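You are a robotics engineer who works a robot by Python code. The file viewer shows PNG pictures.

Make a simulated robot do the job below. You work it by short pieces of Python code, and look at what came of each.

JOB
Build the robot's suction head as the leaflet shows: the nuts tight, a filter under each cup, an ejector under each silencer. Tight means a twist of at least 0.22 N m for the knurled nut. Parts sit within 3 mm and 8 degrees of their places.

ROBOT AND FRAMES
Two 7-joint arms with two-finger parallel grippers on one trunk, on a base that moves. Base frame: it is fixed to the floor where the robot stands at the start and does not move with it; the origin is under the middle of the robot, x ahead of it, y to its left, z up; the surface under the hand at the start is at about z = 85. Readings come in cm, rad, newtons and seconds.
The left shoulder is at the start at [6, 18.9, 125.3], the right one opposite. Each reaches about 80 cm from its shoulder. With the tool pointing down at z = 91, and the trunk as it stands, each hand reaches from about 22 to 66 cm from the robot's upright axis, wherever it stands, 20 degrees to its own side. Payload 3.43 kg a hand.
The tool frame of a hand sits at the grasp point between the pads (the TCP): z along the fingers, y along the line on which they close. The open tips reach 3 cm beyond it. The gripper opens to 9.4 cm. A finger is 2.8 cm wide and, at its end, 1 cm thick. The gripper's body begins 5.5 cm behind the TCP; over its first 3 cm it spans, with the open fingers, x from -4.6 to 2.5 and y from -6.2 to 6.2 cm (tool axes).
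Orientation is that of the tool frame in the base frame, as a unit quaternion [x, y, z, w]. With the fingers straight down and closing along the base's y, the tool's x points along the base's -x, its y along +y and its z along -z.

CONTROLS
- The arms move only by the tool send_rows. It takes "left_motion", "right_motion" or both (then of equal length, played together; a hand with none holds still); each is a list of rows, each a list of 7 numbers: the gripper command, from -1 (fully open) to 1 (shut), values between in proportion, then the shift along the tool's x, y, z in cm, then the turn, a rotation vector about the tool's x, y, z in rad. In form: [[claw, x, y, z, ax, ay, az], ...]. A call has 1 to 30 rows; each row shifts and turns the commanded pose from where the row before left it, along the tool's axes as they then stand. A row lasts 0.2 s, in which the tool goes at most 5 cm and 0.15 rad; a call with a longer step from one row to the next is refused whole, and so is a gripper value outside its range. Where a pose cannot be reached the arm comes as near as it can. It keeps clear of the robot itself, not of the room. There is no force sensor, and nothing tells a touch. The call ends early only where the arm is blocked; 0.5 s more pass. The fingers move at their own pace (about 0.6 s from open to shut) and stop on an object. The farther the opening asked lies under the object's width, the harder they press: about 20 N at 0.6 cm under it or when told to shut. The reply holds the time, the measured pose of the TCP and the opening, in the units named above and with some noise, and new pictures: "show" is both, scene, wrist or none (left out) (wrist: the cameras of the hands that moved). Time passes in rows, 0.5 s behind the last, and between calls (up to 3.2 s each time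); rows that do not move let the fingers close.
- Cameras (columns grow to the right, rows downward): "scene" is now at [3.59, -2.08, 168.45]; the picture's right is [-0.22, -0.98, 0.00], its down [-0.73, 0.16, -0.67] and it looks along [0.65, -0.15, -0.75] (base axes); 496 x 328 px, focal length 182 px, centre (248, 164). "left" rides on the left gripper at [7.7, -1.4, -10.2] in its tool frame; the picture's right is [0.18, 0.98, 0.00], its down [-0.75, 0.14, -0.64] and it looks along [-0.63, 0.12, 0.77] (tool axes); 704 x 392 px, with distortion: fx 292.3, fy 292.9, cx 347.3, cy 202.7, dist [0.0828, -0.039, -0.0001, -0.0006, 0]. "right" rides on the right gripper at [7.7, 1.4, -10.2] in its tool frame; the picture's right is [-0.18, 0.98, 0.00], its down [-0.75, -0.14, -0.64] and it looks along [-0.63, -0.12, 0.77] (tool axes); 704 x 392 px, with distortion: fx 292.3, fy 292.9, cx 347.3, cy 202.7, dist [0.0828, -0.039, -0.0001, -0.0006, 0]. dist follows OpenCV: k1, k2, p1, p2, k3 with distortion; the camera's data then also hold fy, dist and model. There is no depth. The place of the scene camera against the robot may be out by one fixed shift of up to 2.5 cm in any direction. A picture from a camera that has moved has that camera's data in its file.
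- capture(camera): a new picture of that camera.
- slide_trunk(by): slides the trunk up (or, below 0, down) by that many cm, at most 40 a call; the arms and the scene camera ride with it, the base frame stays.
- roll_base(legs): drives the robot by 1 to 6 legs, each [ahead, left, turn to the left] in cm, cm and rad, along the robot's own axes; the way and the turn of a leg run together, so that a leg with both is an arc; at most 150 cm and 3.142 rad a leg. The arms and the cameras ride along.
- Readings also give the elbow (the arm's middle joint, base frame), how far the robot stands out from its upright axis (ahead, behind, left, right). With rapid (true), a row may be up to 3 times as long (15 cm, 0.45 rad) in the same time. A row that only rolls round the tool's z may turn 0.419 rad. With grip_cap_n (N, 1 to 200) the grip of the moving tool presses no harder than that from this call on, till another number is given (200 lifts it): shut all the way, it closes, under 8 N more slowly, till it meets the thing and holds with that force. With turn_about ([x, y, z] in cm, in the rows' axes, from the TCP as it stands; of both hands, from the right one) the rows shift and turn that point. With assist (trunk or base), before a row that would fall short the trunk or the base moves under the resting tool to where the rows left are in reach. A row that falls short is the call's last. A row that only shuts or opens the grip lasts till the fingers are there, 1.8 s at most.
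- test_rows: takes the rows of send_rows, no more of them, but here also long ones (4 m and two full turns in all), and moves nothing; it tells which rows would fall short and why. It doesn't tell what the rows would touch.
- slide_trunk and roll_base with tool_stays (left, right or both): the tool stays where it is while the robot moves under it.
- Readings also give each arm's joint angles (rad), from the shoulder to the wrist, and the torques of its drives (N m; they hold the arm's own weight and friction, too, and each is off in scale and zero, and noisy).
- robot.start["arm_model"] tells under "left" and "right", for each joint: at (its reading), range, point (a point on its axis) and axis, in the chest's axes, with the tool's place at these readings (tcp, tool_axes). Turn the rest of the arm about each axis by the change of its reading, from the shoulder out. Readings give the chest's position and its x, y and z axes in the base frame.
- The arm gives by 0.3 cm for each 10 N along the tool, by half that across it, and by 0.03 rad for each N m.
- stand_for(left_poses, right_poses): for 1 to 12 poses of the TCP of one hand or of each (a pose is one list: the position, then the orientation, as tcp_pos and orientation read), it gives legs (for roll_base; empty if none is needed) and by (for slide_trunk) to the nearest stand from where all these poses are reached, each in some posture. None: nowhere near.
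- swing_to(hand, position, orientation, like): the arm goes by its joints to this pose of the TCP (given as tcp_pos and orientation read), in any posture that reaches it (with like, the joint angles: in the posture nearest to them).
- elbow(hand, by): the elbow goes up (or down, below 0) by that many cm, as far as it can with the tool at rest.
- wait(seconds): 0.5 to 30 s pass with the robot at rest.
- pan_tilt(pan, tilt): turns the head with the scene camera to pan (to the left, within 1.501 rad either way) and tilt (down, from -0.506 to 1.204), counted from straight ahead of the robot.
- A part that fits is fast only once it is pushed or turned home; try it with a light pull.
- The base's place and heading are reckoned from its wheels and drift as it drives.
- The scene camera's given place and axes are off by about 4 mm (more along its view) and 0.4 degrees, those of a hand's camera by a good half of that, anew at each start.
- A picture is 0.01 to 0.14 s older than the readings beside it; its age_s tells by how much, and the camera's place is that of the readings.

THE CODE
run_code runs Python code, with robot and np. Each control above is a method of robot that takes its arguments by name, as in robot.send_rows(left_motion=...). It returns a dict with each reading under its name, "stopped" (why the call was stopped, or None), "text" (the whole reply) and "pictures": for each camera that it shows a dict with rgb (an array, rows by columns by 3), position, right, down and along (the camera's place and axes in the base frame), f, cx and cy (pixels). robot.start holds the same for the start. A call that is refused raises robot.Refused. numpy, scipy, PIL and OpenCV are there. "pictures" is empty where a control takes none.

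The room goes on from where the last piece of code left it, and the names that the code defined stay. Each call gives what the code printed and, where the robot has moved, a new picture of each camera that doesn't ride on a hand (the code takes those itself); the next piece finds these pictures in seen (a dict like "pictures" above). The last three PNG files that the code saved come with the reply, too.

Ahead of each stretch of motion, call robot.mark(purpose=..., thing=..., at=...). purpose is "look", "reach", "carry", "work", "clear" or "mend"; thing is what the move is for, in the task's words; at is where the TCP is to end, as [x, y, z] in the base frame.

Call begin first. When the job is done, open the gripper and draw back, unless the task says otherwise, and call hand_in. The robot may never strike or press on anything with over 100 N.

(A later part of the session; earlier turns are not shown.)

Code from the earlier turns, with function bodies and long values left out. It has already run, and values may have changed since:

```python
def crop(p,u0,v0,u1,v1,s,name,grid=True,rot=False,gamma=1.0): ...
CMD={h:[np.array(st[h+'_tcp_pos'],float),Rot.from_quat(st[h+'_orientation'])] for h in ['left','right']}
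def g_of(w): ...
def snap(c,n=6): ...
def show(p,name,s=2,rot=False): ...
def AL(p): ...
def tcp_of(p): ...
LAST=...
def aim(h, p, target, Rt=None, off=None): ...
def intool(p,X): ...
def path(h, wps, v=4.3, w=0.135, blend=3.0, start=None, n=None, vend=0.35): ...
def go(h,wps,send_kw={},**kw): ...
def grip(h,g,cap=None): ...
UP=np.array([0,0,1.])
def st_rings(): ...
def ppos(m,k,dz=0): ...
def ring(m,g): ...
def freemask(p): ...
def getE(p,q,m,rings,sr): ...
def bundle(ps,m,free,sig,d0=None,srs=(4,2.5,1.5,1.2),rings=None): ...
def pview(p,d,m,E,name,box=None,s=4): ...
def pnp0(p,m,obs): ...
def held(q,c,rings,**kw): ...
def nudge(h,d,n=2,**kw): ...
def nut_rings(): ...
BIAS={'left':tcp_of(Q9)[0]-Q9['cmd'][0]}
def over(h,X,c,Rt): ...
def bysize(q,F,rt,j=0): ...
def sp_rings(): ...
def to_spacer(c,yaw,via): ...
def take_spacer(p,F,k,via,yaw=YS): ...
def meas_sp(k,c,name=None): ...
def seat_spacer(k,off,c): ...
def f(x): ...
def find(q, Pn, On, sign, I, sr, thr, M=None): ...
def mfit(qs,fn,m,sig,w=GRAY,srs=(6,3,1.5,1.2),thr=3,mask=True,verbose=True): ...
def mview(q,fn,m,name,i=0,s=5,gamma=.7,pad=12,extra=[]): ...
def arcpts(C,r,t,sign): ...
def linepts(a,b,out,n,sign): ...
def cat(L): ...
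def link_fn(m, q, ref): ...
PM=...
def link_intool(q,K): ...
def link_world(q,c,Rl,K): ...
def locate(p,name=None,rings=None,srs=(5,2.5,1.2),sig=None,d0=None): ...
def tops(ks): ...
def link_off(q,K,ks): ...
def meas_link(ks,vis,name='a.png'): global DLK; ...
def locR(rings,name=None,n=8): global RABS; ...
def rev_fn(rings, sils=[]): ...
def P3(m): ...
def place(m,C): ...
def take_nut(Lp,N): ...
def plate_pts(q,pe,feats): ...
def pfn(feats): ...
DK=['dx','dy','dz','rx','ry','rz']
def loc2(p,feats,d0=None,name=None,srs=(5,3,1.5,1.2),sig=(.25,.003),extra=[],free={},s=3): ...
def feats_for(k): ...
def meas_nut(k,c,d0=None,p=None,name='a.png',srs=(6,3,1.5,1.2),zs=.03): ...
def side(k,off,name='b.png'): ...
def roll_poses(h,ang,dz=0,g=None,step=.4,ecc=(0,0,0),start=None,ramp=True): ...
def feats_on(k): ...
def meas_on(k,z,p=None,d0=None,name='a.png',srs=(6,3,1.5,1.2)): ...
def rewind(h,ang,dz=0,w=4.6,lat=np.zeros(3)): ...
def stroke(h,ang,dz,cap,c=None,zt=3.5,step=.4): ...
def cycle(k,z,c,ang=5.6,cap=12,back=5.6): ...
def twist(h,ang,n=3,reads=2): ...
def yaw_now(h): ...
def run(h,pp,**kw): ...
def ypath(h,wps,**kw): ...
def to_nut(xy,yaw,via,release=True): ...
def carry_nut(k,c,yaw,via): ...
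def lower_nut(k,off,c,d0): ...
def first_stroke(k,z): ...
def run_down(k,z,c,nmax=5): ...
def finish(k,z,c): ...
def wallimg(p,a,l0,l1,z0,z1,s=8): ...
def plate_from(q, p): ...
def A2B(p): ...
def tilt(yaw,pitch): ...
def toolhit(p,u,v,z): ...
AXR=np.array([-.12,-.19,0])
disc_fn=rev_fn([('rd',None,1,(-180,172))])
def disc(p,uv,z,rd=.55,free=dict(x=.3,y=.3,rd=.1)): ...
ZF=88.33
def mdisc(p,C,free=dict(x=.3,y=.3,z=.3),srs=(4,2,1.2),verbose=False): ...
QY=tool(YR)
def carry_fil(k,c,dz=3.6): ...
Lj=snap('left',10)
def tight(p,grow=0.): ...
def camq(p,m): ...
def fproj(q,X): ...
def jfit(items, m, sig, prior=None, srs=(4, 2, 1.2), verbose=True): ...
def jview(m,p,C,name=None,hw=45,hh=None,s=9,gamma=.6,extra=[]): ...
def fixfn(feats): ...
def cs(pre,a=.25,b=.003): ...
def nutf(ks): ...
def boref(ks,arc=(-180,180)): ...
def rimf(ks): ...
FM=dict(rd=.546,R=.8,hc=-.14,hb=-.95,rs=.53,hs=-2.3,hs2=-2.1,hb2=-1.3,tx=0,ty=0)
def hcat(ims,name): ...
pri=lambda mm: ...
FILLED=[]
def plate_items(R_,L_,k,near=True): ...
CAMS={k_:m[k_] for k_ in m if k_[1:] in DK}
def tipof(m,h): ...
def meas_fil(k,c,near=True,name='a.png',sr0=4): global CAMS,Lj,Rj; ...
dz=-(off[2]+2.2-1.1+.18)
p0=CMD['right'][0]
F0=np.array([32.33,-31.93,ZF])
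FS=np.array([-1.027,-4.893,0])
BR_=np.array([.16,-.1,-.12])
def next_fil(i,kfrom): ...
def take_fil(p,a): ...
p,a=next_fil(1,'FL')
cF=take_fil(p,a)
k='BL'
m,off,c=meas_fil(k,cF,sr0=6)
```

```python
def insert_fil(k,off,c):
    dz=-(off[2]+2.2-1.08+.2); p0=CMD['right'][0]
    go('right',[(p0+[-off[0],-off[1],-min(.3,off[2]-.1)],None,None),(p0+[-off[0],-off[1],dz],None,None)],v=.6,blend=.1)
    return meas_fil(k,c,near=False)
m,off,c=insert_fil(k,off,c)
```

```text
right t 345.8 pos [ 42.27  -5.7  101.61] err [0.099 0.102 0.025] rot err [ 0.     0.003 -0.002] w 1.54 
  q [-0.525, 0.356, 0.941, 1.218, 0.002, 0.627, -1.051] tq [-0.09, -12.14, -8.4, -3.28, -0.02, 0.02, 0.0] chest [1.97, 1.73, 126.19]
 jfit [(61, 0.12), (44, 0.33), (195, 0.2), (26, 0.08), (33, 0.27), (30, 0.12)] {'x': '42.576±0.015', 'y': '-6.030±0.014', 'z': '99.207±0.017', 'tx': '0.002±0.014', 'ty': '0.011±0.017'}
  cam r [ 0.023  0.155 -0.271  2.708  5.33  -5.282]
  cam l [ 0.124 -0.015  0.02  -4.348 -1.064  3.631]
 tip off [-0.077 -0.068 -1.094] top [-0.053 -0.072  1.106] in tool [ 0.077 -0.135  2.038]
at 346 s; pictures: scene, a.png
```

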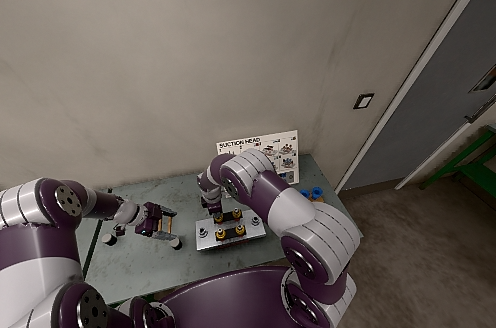

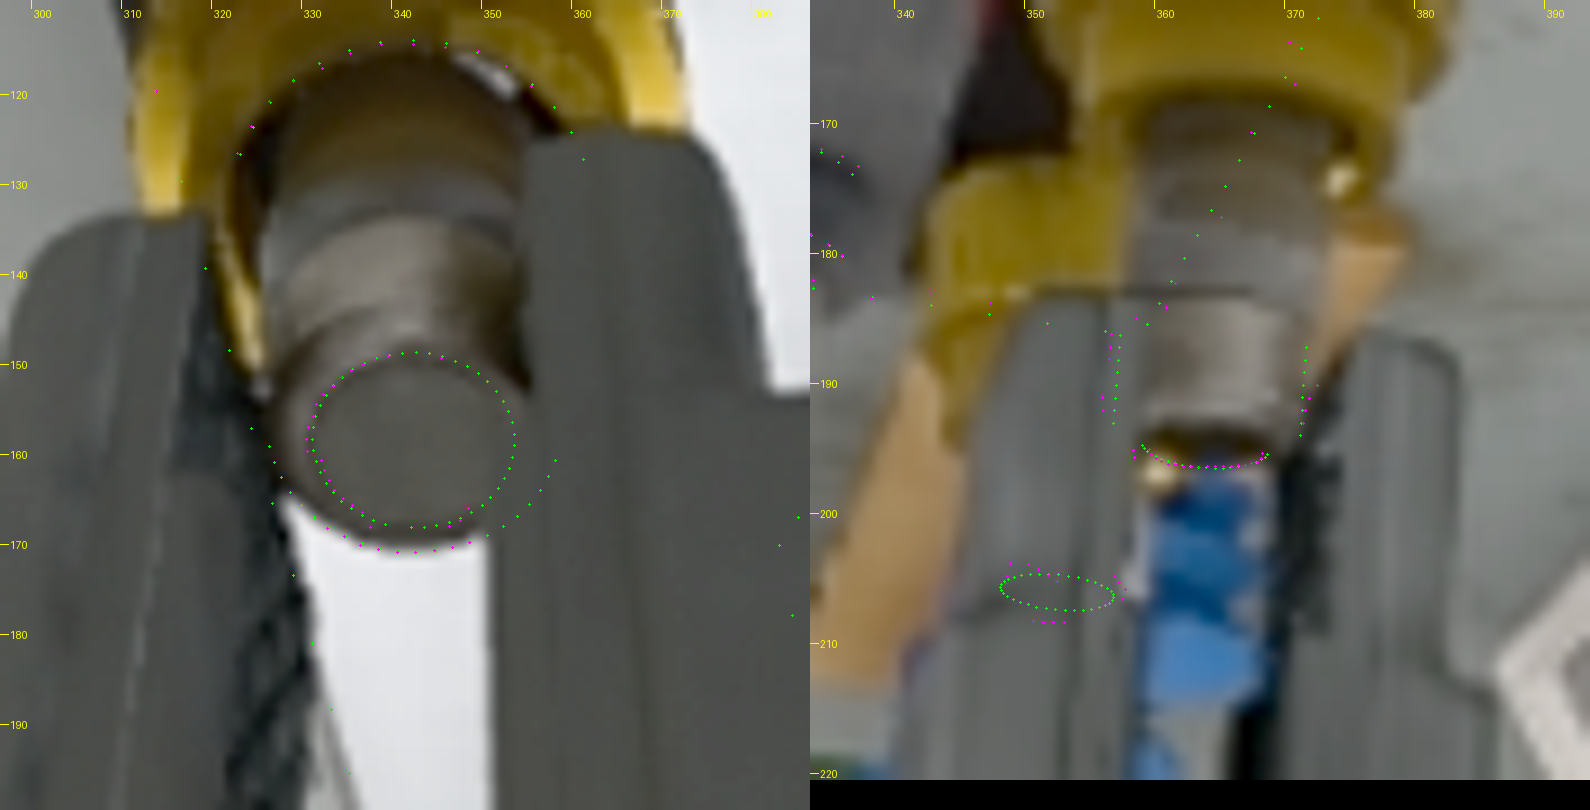

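```python
FILLED.append(k); ZFT=1.09; BR_=np.array([.0,-.25,-.03]); F0=np.array([32.38,-31.97,ZF])
p,a=next_fil(2,'BL'); RP3=p
assert np.linalg.norm(P3(a)-(F0+2*FS))<.5
def take_fil(p,a):
    tg=aim('right',p,P3(a),off=AXR+[-.05,-.05,2.36]); go('right',[(tg,None,None)],v=1.6)
    Rh=snap('right',6); b=mdisc(Rh,P3(a),dict(x=.3,y=.3,z=.1)); c=intool(Rh,P3(b)); print(c)
    assert 1.98<c[2]<2.48 and abs(c[1]-AXR[1])<.25
    grip('right',1.0,cap=8); assert 1.45<LAST['right_grip_width']<1.7
    Ri=snap('right',8); t,Q=tcp_of(Ri); b=mdisc(Ri,t+Q.apply([c[0],-.165,c[2]]),dict(x=.1,y=.1,z=.02)); c2=intool(Ri,P3(b)); print(c2)
    mview(Ri,disc_fn,b,'c.png',s=8,pad=35); return np.array([c2[0],-.155,c2[2]])
cF=take_fil(p,a)
BIAS['right']=np.array([.3,-.1,-.42])
def carry_fil(k,c,dz=2.85):
    hv=over('right',ppos(PM,k,dz),c,QY); p0=CMD['right'][0]
    robot.mark(purpose='carry',thing='filter',at=(hv-UP*(dz-1.05)).tolist())
    u=(p0-hv)*[1,1,0]; u/=np.linalg.norm(u); v1=hv+u*5+UP*1.8
    pp=path('right',[(p0+UP*5,None,None),(v1,QY,None),(hv+UP*1.6,QY,None),(hv,None,None)],blend=[2.2,2.5,1.6]); print(len(pp),[ (round(float(AL(a[0])[1]),1),round(float(a[0][2]),1)) for a in pp]); run('right',pp)
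k='FR'; carry_fil(k,cF)
m,off,c=meas_fil(k,cF,sr0=6)
```

```text
right t 346.4 pos [ 42.35  -5.82 101.64] err [ 0.179 -0.018  0.055] rot err [ 0.     0.003 -0.002] w 2.96 
  q [-0.524, 0.356, 0.939, 1.218, 0.002, 0.628, -1.052] tq [0.19, -12.1, -9.27, -3.94, 0.01, 0.03, -0.05] chest [1.95, 1.73, 126.19]
13 [(3.6, 103.2), (1.8, 105.0), (-2.2, 105.0), (-6.2, 104.9), (-10.1, 104.2), (-13.8, 102.9), (-17.5, 101.5), (-21.2, 100.2), (-24.9, 98.8), (-28.6, 97.4), (-32.1, 96.0), (-33.8, 94.2), (-33.9, 92.9)]
right t 350.1 pos [ 30.28 -41.2   93.12] err [0.165 0.384 0.26 ] rot err [ 0.     0.003 -0.002] w 2.96 
  q [0.503, 0.419, 1.079, 1.29, -0.002, 0.354, -2.075] tq [-0.13, -12.13, -7.77, -2.38, -0.02, -0.09, 0.0] chest [2.06, 1.59, 125.55]
 mfit {'x': 30.252, 'y': -41.757, 'z': 88.321} n 47 mad 0.01
[ 0.136 -0.042  4.607]
right t 351.2 pos [ 29.92 -41.63  90.77] err [0.066 0.219 0.156] rot err [ 0.002  0.004 -0.002] w 2.96 
  q [0.517, 0.494, 1.084, 1.243, -0.002, 0.323, -2.091] tq [0.17, -12.7, -7.44, -2.32, 0.0, -0.14, -0.02] chest [2.07, 1.58, 125.55]
[-0.236 -0.271  2.269]
right t 352.4 pos [ 29.97 -41.68  90.82] err [0.116 0.169 0.206] rot err [-0.002 -0.001 -0.   ] w 1.56 
  q [0.518, 0.494, 1.084, 1.243, 0.003, 0.319, -2.096] tq [0.28, -11.24, -6.83, -2.2, 0.06, -0.09, -0.07] chest [2.05, 1.61, 125.55]
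[-0.243 -0.159  2.268]
11 [(-34.2, 92.2), (-33.8, 95.2), (-30.3, 97.2), (-26.5, 98.7), (-22.8, 100.2), (-19.0, 101.7), (-15.3, 103.2), (-11.5, 104.7), (-7.7, 105.3), (-5.1, 104.9), (-4.7, 103.6)]
right t 355.1 pos [ 33.27 -11.99 103.88] err [0.24  0.317 0.241] rot err [ 0.  0. -0.] w 1.55 
  q [-0.419, -0.023, 1.044, 1.658, 0.0, 0.461, -1.154] tq [0.04, -8.71, -7.79, -2.75, 0.09, -0.07, -0.05] chest [2.12, 1.76, 125.87]
 jfit [(102, 0.11), (58, 0.15), (220, 0.19), (26, 0.12), (49, 0.28), (41, 0.13)] {'x': '33.633±0.014', 'y': '-11.856±0.016', 'z': '101.171±0.020', 'tx': '-0.028±0.007', 'ty': '-0.004±0.009'}
  cam r [-0.18   0.129 -0.153  1.894  0.087 -4.217]
  cam l [ 0.123 -0.036 -0.011 -4.433 -0.956  3.526]
 tip off [0.111 0.285 0.87 ] top [0.101 0.347 3.069] in tool [-0.368 -0.139  2.376]
at 355 s; pictures: scene, b.png, c.png, a.png
```

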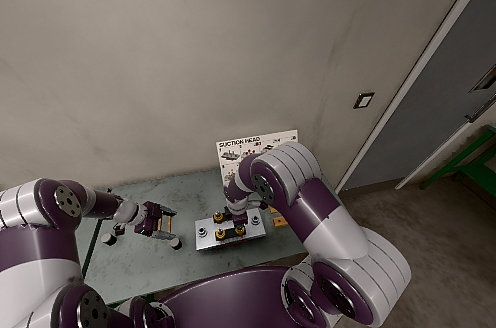

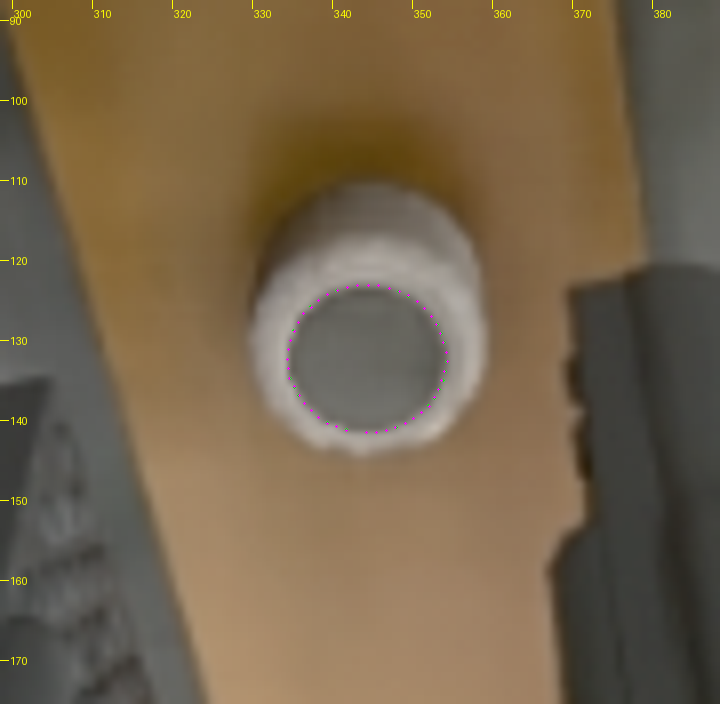

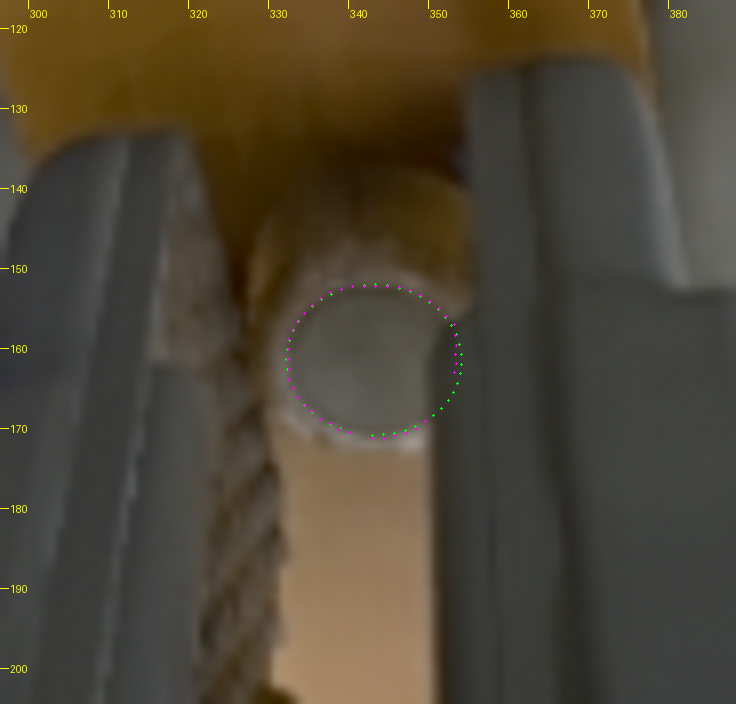

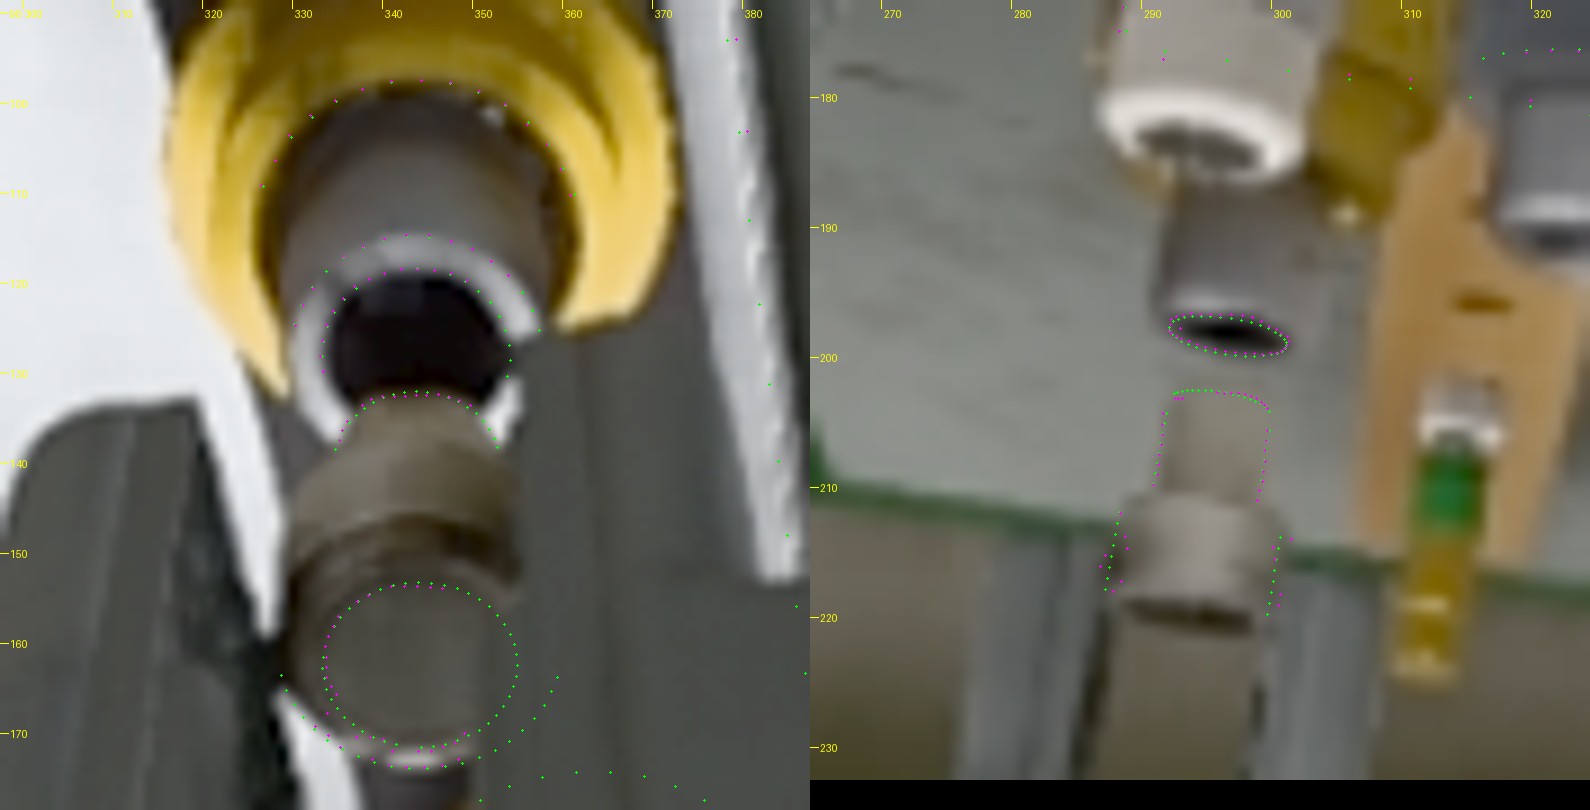

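```python
def seat_fil(k,off,c):
    for i in range(2):
        if np.linalg.norm(off[:2])<.085: break
        nudge('right',[-off[0],-off[1],min(0,.33-off[2])]); m,off,c=meas_fil(k,c,name='b.png')
    assert np.linalg.norm(off[:2])<.1
    return insert_fil(k,off,c)
m,off,c=seat_fil(k,off,c)
```

```text
right t 356.2 pos [ 33.03 -12.28 103.26] err [0.111 0.312 0.161] rot err [ 0.  0. -0.] w 1.55 
  q [-0.408, -0.017, 1.058, 1.663, 0.0, 0.438, -1.164] tq [-0.05, -8.53, -8.13, -2.99, 0.0, -0.03, -0.01] chest [2.11, 1.79, 125.87]
 jfit [(97, 0.1), (58, 0.19), (219, 0.21), (26, 0.08), (53, 0.19), (50, 0.13)] {'x': '33.395±0.014', 'y': '-12.088±0.015', 'z': '100.286±0.019', 'tx': '-0.046±0.006', 'ty': '-0.000±0.008'}
  cam r [-0.12   0.075 -0.237  2.247 -2.181 -5.164]
  cam l [ 0.143 -0.033 -0.002 -4.423 -0.272  3.273]
 tip off [-0.136  0.014 -0.013] top [-0.137  0.115  2.184] in tool [-0.5   -0.184  2.591]
right t 356.7 pos [ 33.15 -12.47 103.28] err [0.096 0.136 0.181] rot err [ 0.  0. -0.] w 1.55 
  q [-0.407, -0.016, 1.056, 1.66, 0.0, 0.44, -1.168] tq [-0.22, -8.57, -7.89, -2.88, -0.08, -0.1, 0.03] chest [2.11, 1.78, 125.87]
 jfit [(100, 0.1), (57, 0.28), (216, 0.21), (26, 0.08), (44, 0.34), (46, 0.19)] {'x': '33.552±0.015', 'y': '-12.165±0.016', 'z': '100.251±0.018', 'tx': '-0.017±0.008', 'ty': '0.024±0.010'}
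  cam r [-0.135  0.144 -0.168  3.11  -2.46  -5.474]
  cam l [ 0.098 -0.047 -0.032 -4.901 -0.805  4.512]
 tip off [-0.032  0.001 -0.049] top [0.02  0.037 2.15 ] in tool [-0.502 -0.264  2.644]
right t 358.0 pos [ 33.15 -12.65 101.94] err [ 0.063 -0.043  0.112] rot err [-0.    -0.003 -0.   ] w 1.56 
  q [-0.401, 0.014, 1.075, 1.646, -0.002, 0.401, -1.171] tq [-0.02, -7.83, -6.35, -1.56, 0.07, 0.27, -0.09] chest [2.09, 1.81, 125.88]
 jfit [(83, 0.1), (53, 0.19), (176, 0.18), (26, 0.18), (37, 0.42), (31, 0.16)] {'x': '33.584±0.015', 'y': '-12.218±0.017', 'z': '99.014±0.020', 'tx': '0.004±0.015', 'ty': '0.008±0.017'}
  cam r [-0.038  0.156 -0.237  2.235 -2.293 -4.822]
  cam l [ 0.101 -0.069 -0.041 -4.874 -2.534  2.692]
 tip off [ 0.036 -0.008 -1.287] top [ 0.053 -0.016  0.913] in tool [-0.582 -0.26   2.674]
at 358 s; pictures: scene, b.png, a.png
```

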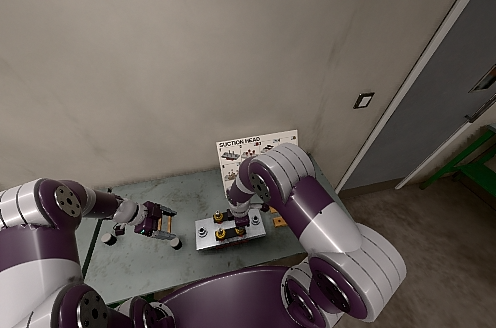

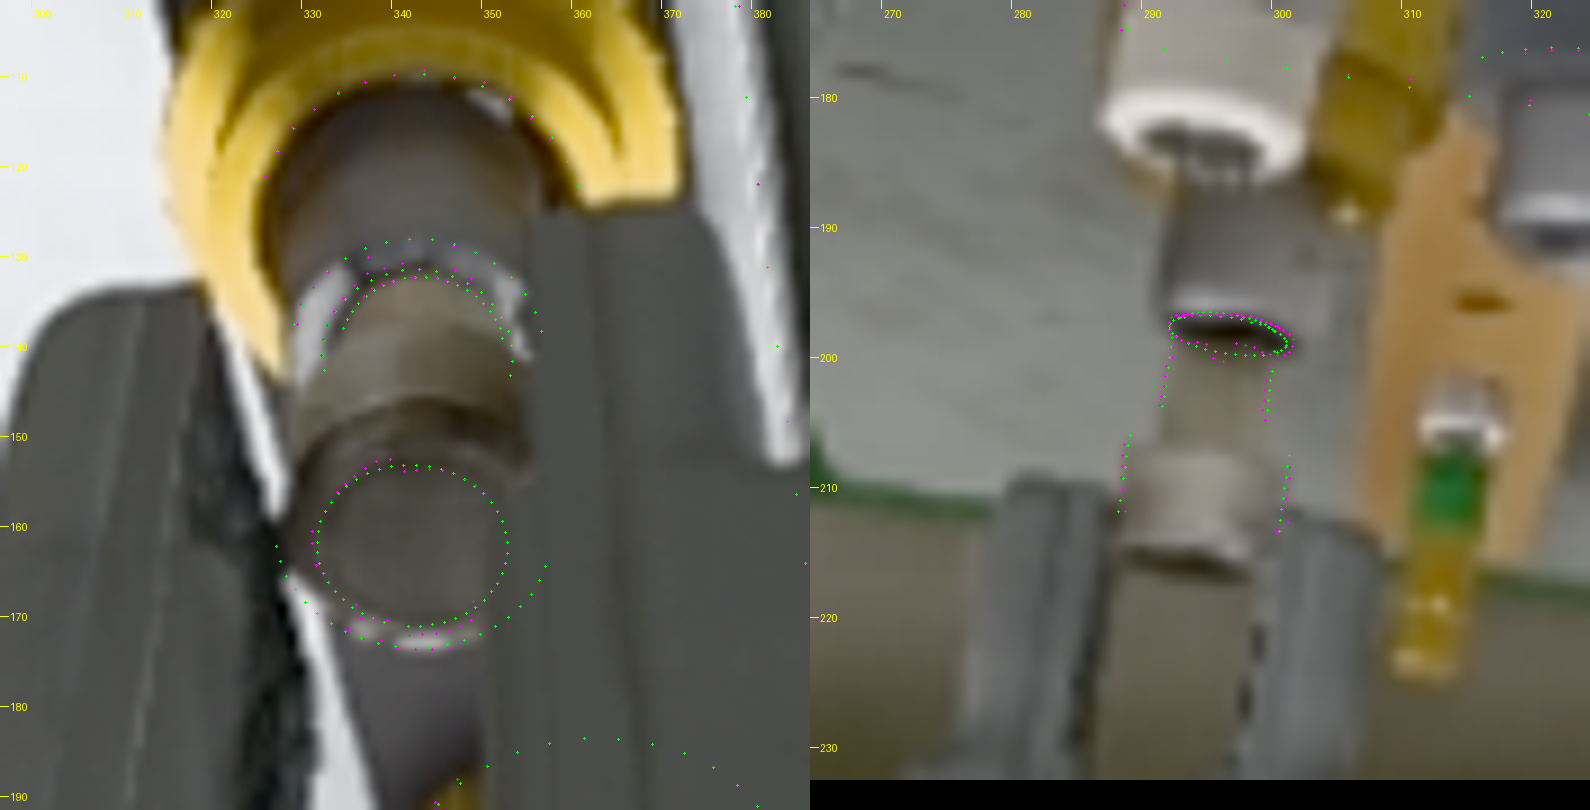

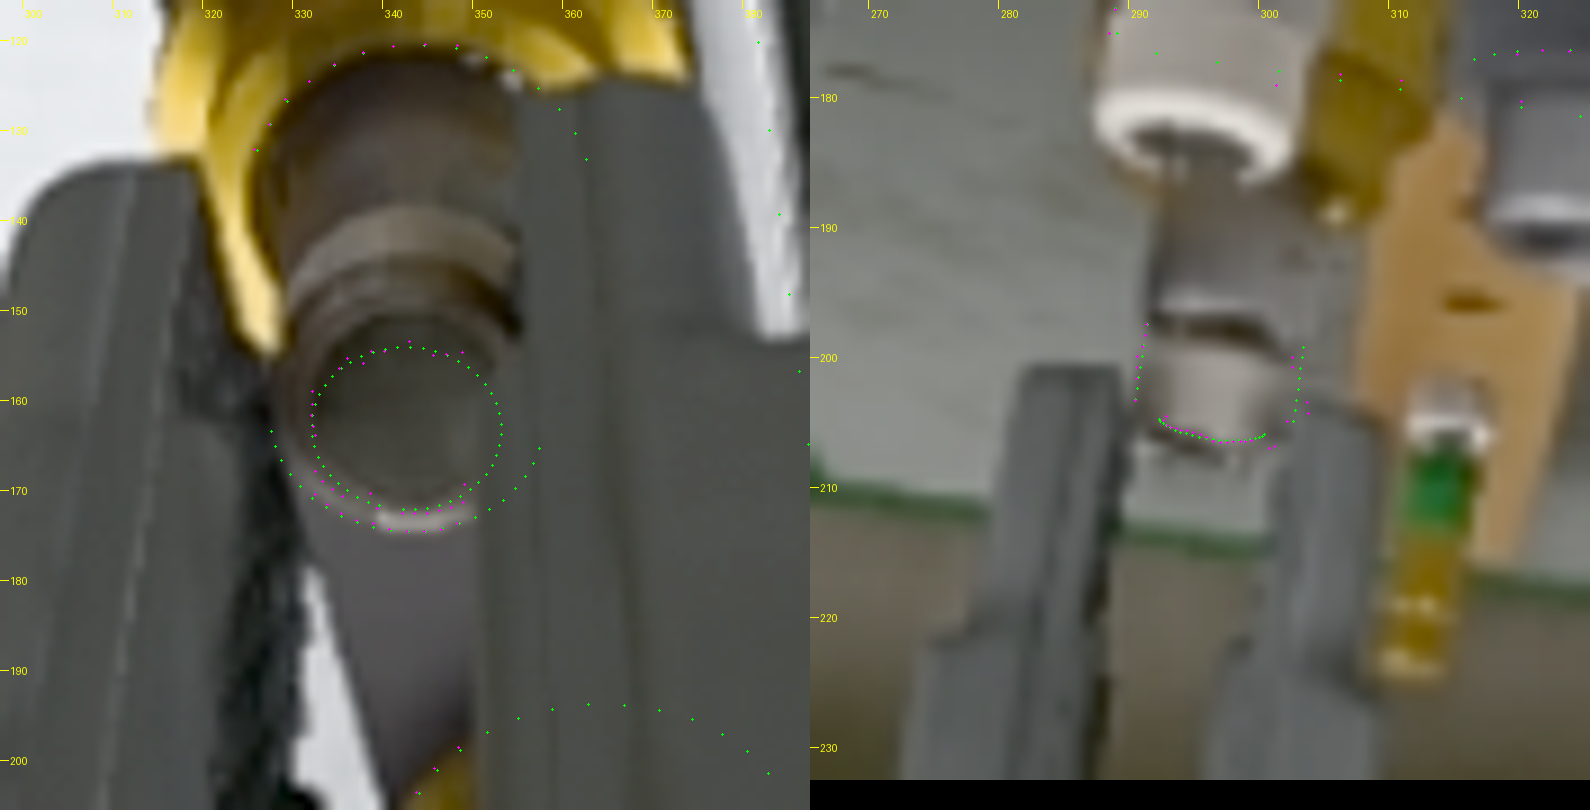

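```python
Rj=snap('right',16); Lj=snap('left',16)
IP=plate_items(Rj,Lj,k,False); m=jfit(IP,CAMS,{**cs('r'),**cs('l')},srs=(2,1.2))
ex=[(ppos(PM,k),.8),(ppos(PM,k,1.09),.546)]
hcat([jview(m,Rj,ppos(PM,k,.7),hw=30,s=13,gamma=.5,extra=ex),jview(m,Lj,ppos(PM,k,.4),hw=17,s=23,extra=ex)],'a.png')
```

```text
jfit [(83, 0.1), (53, 0.19), (174, 0.17), (26, 0.19)] {}
  cam r [-0.039  0.151 -0.231  2.364 -2.161 -4.755]
  cam l [ 0.098 -0.072 -0.045 -4.953 -2.801  2.574]
at 358 s; pictures: a.png
```

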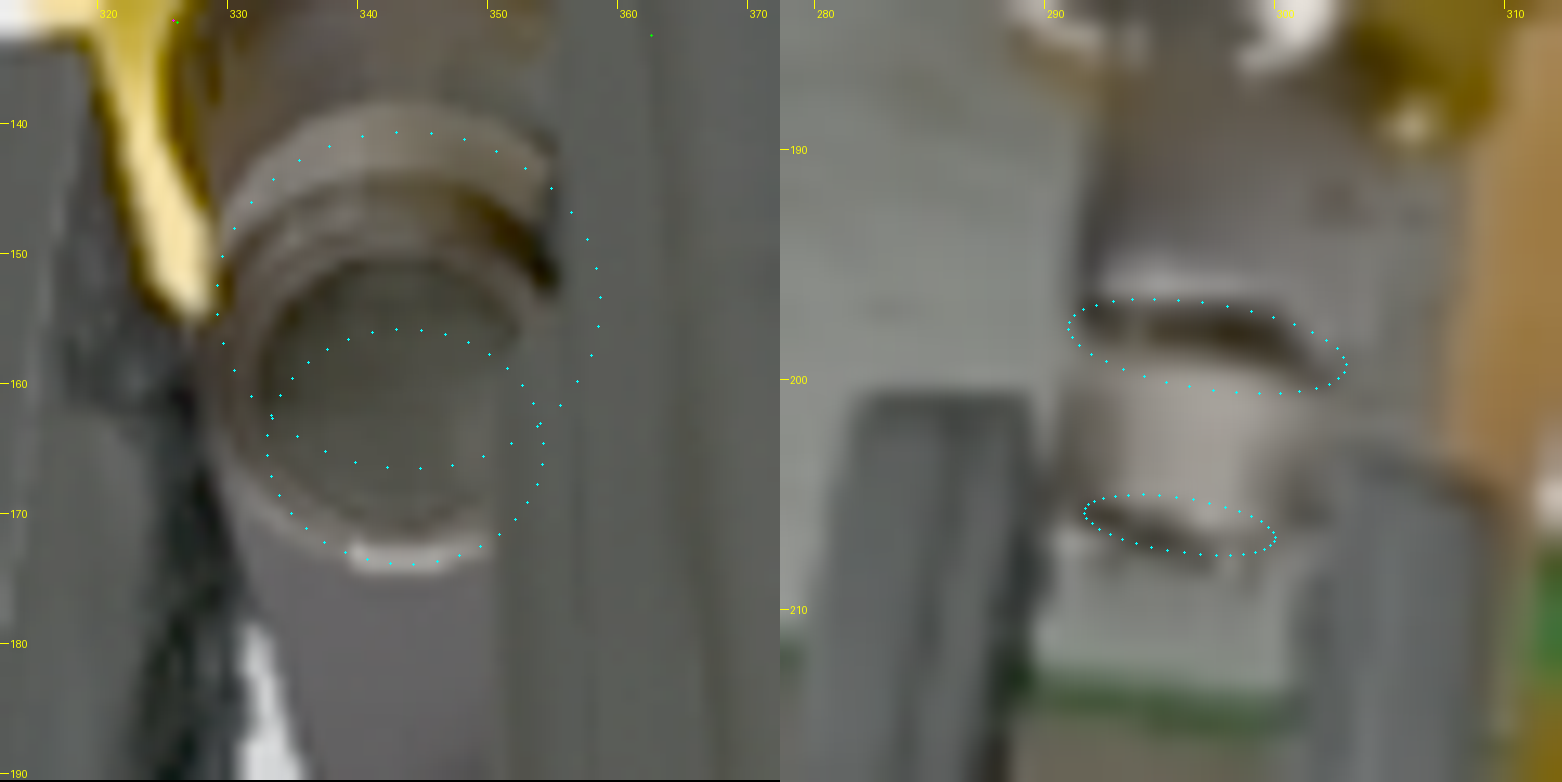

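```python
e_l=np.array([-np.sin(PM['yaw']),np.cos(PM['yaw']),0]); e_a=np.array([np.cos(PM['yaw']),np.sin(PM['yaw']),0])
nudge('right',e_l*.26-e_a*.03-UP*.05,n=2)
Rj=snap('right',12); Lj=snap('left',12)
IP=plate_items(Rj,Lj,k,False); m=jfit(IP,CAMS,{**cs('r'),**cs('l')},srs=(3,1.2))
hcat([jview(m,Rj,ppos(PM,k,.7),hw=30,s=13,gamma=.5,extra=ex),jview(m,Lj,ppos(PM,k,.4),hw=17,s=23,extra=ex)],'a.png')
```

```text
right t 358.8 pos [ 33.2  -12.24 101.85] err [0.089 0.106 0.072] rot err [-0.003  0.    -0.   ] w 1.56 
  q [-0.412, 0.021, 1.075, 1.639, -0.003, 0.405, -1.159] tq [-0.4, -8.54, -8.21, -3.11, 0.14, -0.01, -0.08] chest [2.12, 1.77, 125.87]
 jfit [(74, 0.07), (55, 0.2), (187, 0.2), (26, 0.16)] {}
  cam r [-0.127 -0.002 -0.158  3.103 -0.123 -3.828]
  cam l [ 0.056 -0.08  -0.064 -5.156 -2.604  5.007]
at 359 s; pictures: scene, a.png
```

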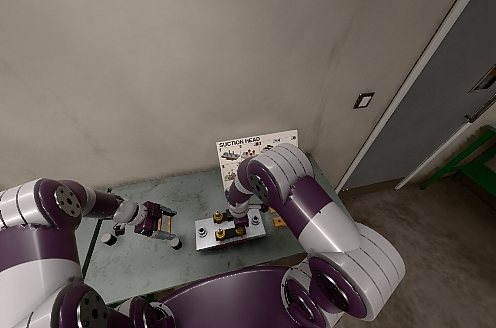

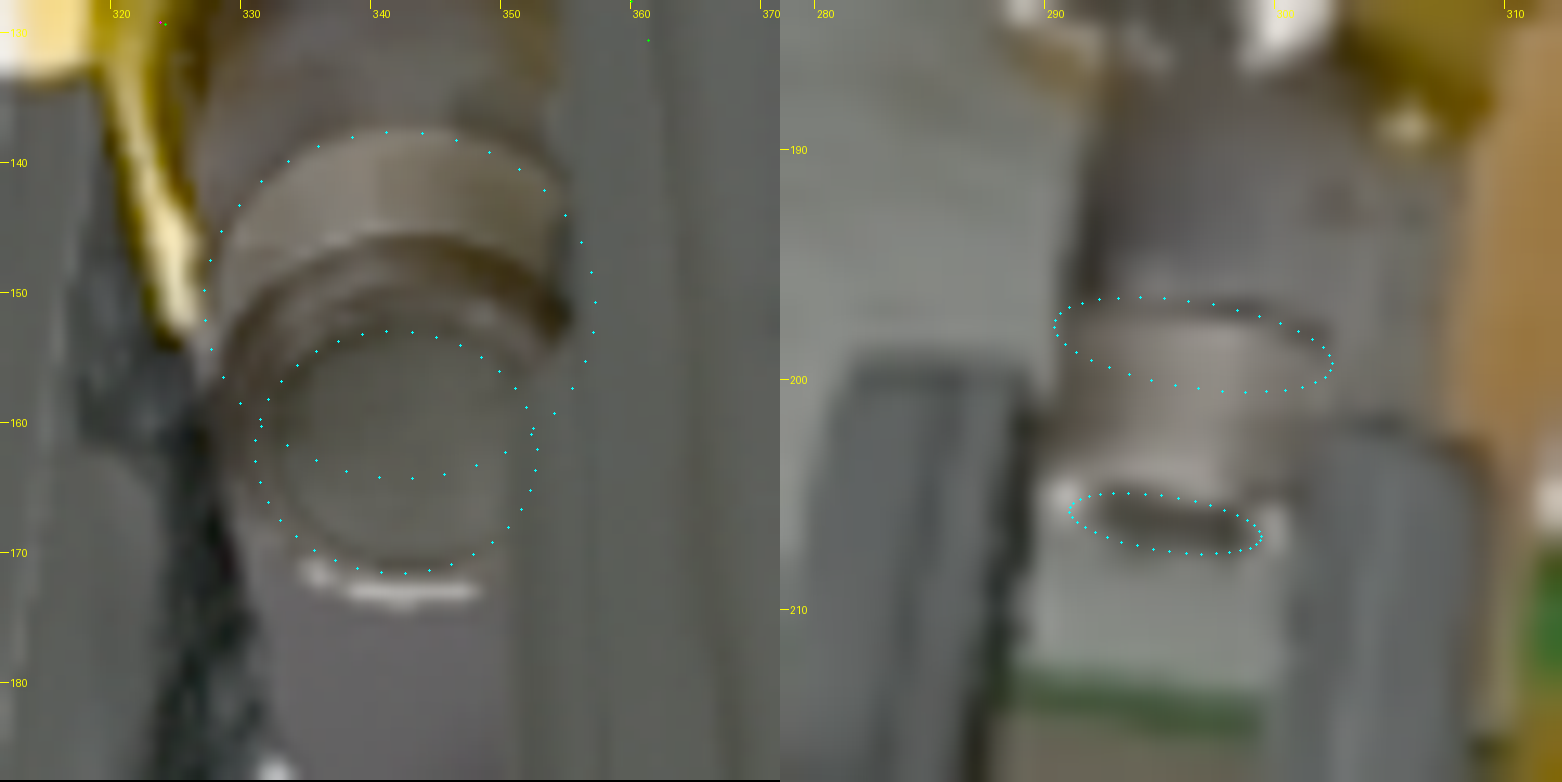

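```python
FILLED.append(k); BR_=np.array([.08,-.08,.0])
p,a=next_fil(3,'FR'); RP4=p; show(p,'d.png')
assert np.linalg.norm(P3(a)-(F0+3*FS))<.5
def take_fil(p,a):
    tg=aim('right',p,P3(a),off=AXR+[0,0,2.25]); go('right',[(tg,None,None)],v=1.6)
    Rh=snap('right',6); b=mdisc(Rh,P3(a),dict(x=.3,y=.3,z=.1)); c=intool(Rh,P3(b)); print(c)
    assert 1.98<c[2]<2.48 and abs(c[1]-AXR[1])<.25
    grip('right',1.0,cap=8); assert 1.45<LAST['right_grip_width']<1.7
    Ri=snap('right',8); t,Q=tcp_of(Ri); b=mdisc(Ri,t+Q.apply([c[0],-.165,c[2]]),dict(x=.1,y=.1,z=.02)); c2=intool(Ri,P3(b)); print(c2)
    return np.array([c2[0],-.155,c2[2]])
cF=take_fil(p,a)
BIAS['right']=np.array([.3,0,-.35])
k='BR'; carry_fil(k,cF,dz=3.0)
m,off,c=meas_fil(k,cF,sr0=6)
```

```text
right t 359.4 pos [ 33.2  -12.19 101.84] err [0.089 0.156 0.062] rot err [-0.001  0.002 -0.002] w 2.92 
  q [-0.415, 0.024, 1.072, 1.637, -0.003, 0.41, -1.157] tq [0.39, -9.01, -8.01, -2.84, 0.08, -0.08, -0.08] chest [2.11, 1.79, 125.87]
12 [(-4.8, 103.4), (-6.6, 105.2), (-10.5, 104.5), (-14.3, 103.3), (-18.2, 102.1), (-22.0, 100.8), (-25.9, 99.6), (-29.7, 98.4), (-33.5, 97.1), (-37.2, 96.0), (-39.0, 94.2), (-39.1, 92.8)]
right t 362.3 pos [ 28.93 -46.39  93.03] err [-0.078  0.257  0.2  ] rot err [-0.001  0.002 -0.002] w 2.92 
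  q [0.628, 0.531, 0.972, 1.239, -0.002, 0.4, -2.203] tq [0.32, -13.23, -7.92, -2.64, -0.07, -0.14, 0.04] chest [2.0, 1.47, 125.95]
 mfit {'x': 29.362, 'y': -46.51, 'z': 88.376} n 47 mad 0.10
[-0.178 -0.329  4.566]
right t 364.1 pos [ 29.08 -46.53  90.69] err [-0.071  0.094  0.177] rot err [-0.001  0.002 -0.002] w 2.92 
  q [0.623, 0.613, 0.97, 1.185, -0.003, 0.372, -2.194] tq [-0.08, -13.59, -7.69, -2.49, 0.0, -0.08, 0.0] chest [1.98, 1.47, 125.95]
[-0.128  0.029  2.131]
right t 365.6 pos [ 29.04 -46.54  90.65] err [-0.111  0.084  0.137] rot err [ 0.     0.003 -0.002] w 1.55 
  q [0.623, 0.614, 0.969, 1.185, -0.007, 0.375, -2.192] tq [-1.22, -13.64, -8.98, -3.78, 0.19, -0.52, -0.04] chest [1.95, 1.49, 125.8]
[-0.14  -0.154  2.128]
12 [(-39.1, 92.2), (-38.5, 95.2), (-34.9, 96.9), (-31.0, 98.2), (-27.1, 99.5), (-23.2, 100.8), (-19.3, 102.1), (-15.4, 103.4), (-11.5, 104.7), (-7.7, 105.3), (-5.1, 104.9), (-4.6, 103.6)]
right t 368.9 pos [ 40.51 -13.81 103.78] err [0.027 0.077 0.201] rot err [-0.001  0.002 -0.002] w 1.55 
  q [-0.333, 0.211, 0.904, 1.442, 0.0, 0.585, -1.241] tq [0.17, -11.3, -8.63, -3.47, -0.02, -0.13, 0.01] chest [2.02, 1.67, 125.65]
 jfit [(108, 0.19), (84, 0.12), (171, 0.16), (26, 0.18), (44, 0.18), (37, 0.27)] {'x': '40.830±0.016', 'y': '-13.809±0.017', 'z': '101.232±0.022', 'tx': '-0.021±0.007', 'ty': '0.014±0.009'}
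  cam r [ 0.006 -0.05  -0.298  3.43   3.635 -3.049]
  cam l [ 0.076 -0.058 -0.058 -5.48  -3.641  3.008]
 tip off [-0.165 -0.073  0.931] top [-0.134 -0.026  3.131] in tool [-0.227 -0.179  2.215]
at 369 s; pictures: scene, b.png, d.png, a.png
```

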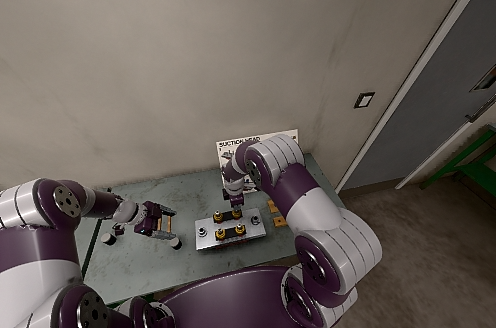

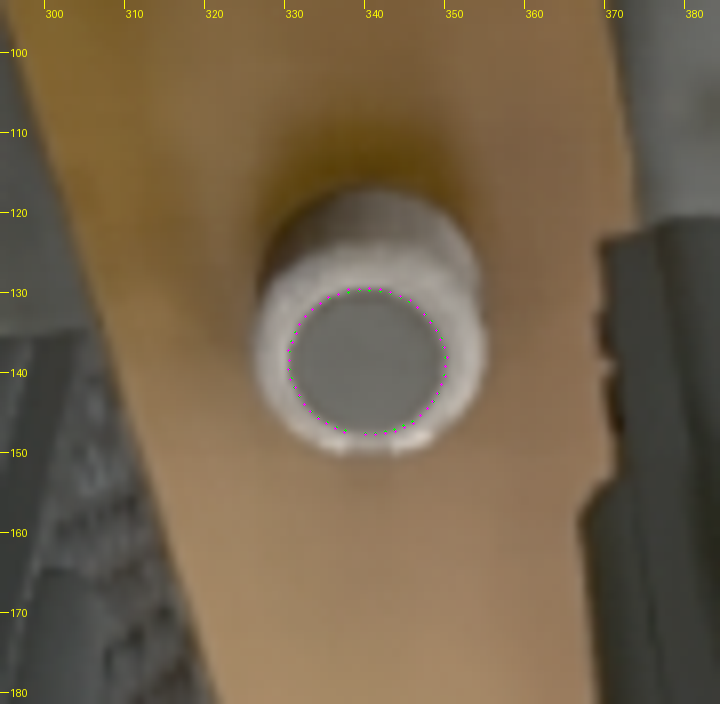

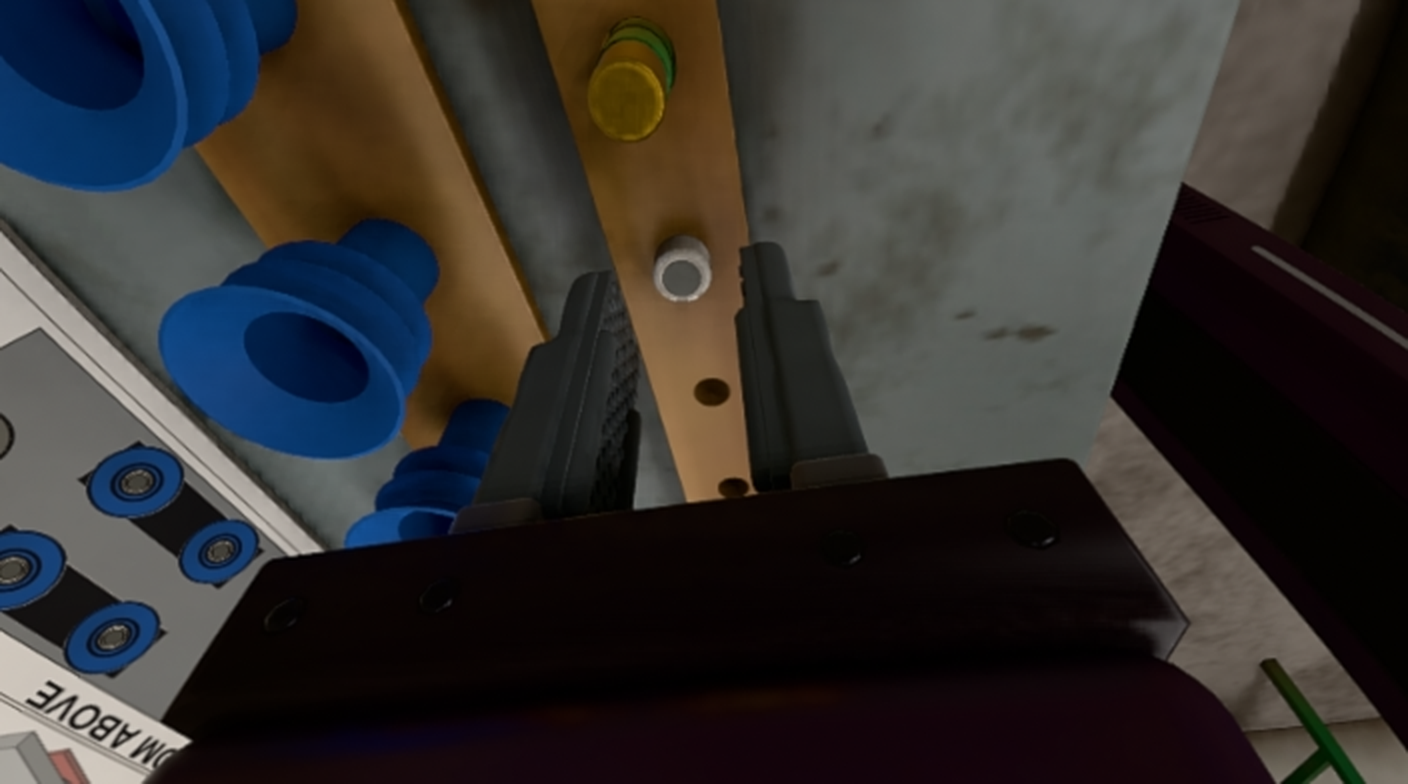

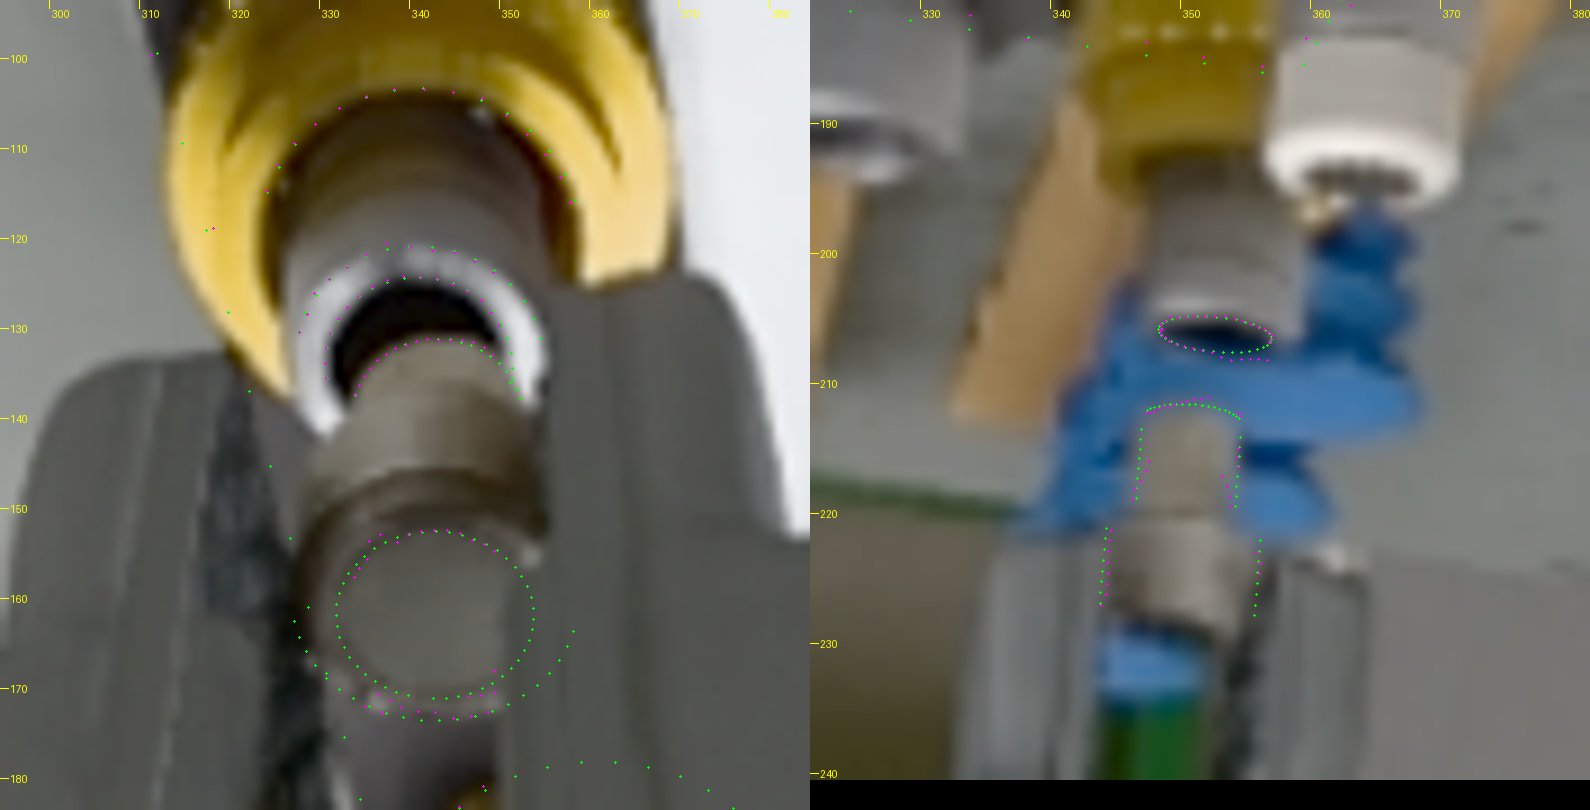

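```python
cTip=intool(camq(Rj,m),tipof(m,FM['hs'])); cTop=c.copy(); print(cTip)
def meas_locked(k,ct,near=True,name='a.png',rr=.52):
    global CAMS,Rj,Lj
    Rj=snap('right',8); Lj=snap('left',8); IP=plate_items(Rj,Lj,k,near)
    m=jfit(IP,CAMS,{**cs('r'),**cs('l')},srs=(4,2,1.2)); CAMS={k_:m[k_] for k_ in m if k_[1:] in DK}
    t,Q=tcp_of(camq(Rj,m)); X=t+Q.apply(ct); off=X-ppos(PM,k); print(' off',off)
    hcat([jview(m,Rj,ppos(PM,k,.7),extra=[(X,rr)]),jview(m,Lj,ppos(PM,k,.7),hw=30,s=13,extra=[(X,rr)])],name); return m,off
nudge('right',[-off[0],-off[1],.45-off[2]])
m,off=meas_locked(k,cTip)
```

```text
[-0.18  -0.174  4.414]
right t 369.6 pos [ 40.75 -13.7  103.25] err [0.102 0.115 0.152] rot err [-0.003  0.    -0.002] w 1.55 
  q [-0.332, 0.23, 0.908, 1.429, -0.002, 0.574, -1.241] tq [0.3, -11.8, -8.52, -3.22, 0.05, -0.12, -0.05] chest [2.02, 1.67, 125.65]
 jfit [(86, 0.22), (79, 0.14), (173, 0.2), (26, 0.16)] {}
  cam r [ 0.077  0.218 -0.328  2.761  3.475 -1.949]
  cam l [ 0.1   -0.069 -0.036 -4.453 -1.936  3.721]
 off [-0.004 -0.083  0.383]
at 370 s; pictures: scene, a.png
```

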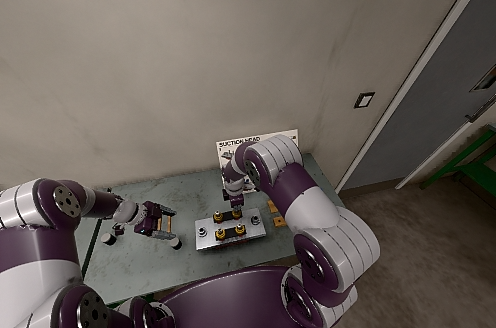

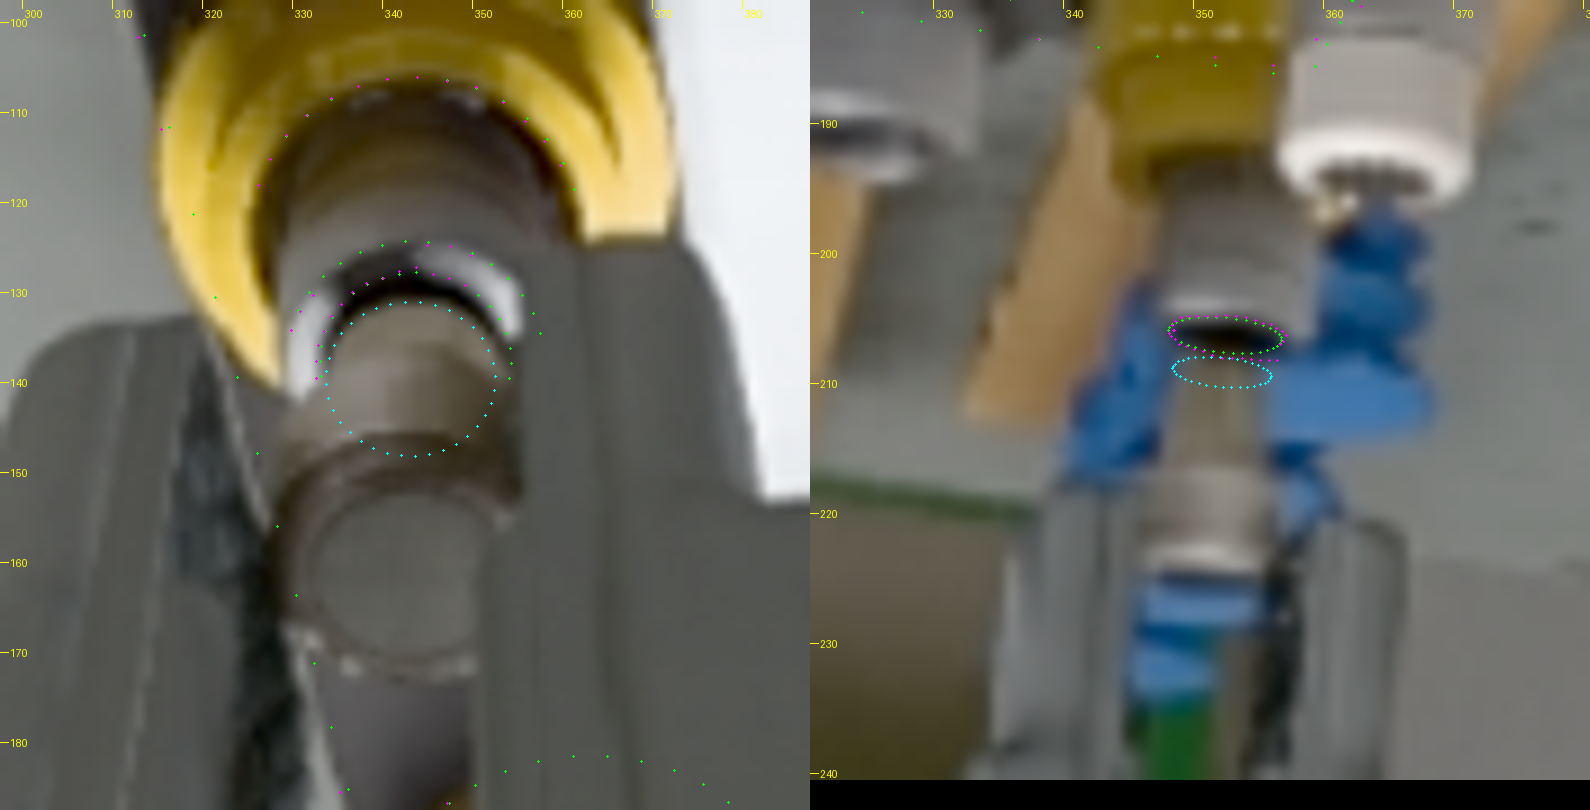

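```python
off2=off+[-.02,-.05,0]
dz=-(off[2]+2.2-1.08+.2); p0=CMD['right'][0]
go('right',[(p0+[-off2[0],-off2[1],-.2],None,None),(p0+[-off2[0],-off2[1],dz],None,None)],v=.6,blend=.1)
m,off=meas_locked(k,cTop,near=False,rr=.546)
ex=[(ppos(PM,k),.8),(ppos(PM,k,1.09),.546)]
hcat([jview(m,Rj,ppos(PM,k,.7),hw=30,s=13,gamma=.5,extra=ex),jview(m,Lj,ppos(PM,k,.4),hw=17,s=23,extra=ex)],'a.png')
```

```text
right t 370.9 pos [ 40.91 -13.62 101.67] err [0.238 0.061 0.276] rot err [-0.003  0.    -0.002] w 1.55 
  q [-0.337, 0.272, 0.92, 1.407, -0.002, 0.541, -1.236] tq [-0.27, -9.9, -7.44, -2.89, 0.22, -0.17, -0.11] chest [2.08, 1.74, 125.57]
 jfit [(52, 0.14), (79, 0.21), (141, 0.27), (26, 0.18)] {}
  cam r [ 0.025  0.051 -0.044  2.342  5.44  -0.548]
  cam l [ 0.046 -0.053 -0.015 -4.252 -2.268  6.201]
 off [0.097 0.142 1.   ]
at 371 s; pictures: scene, a.png
```

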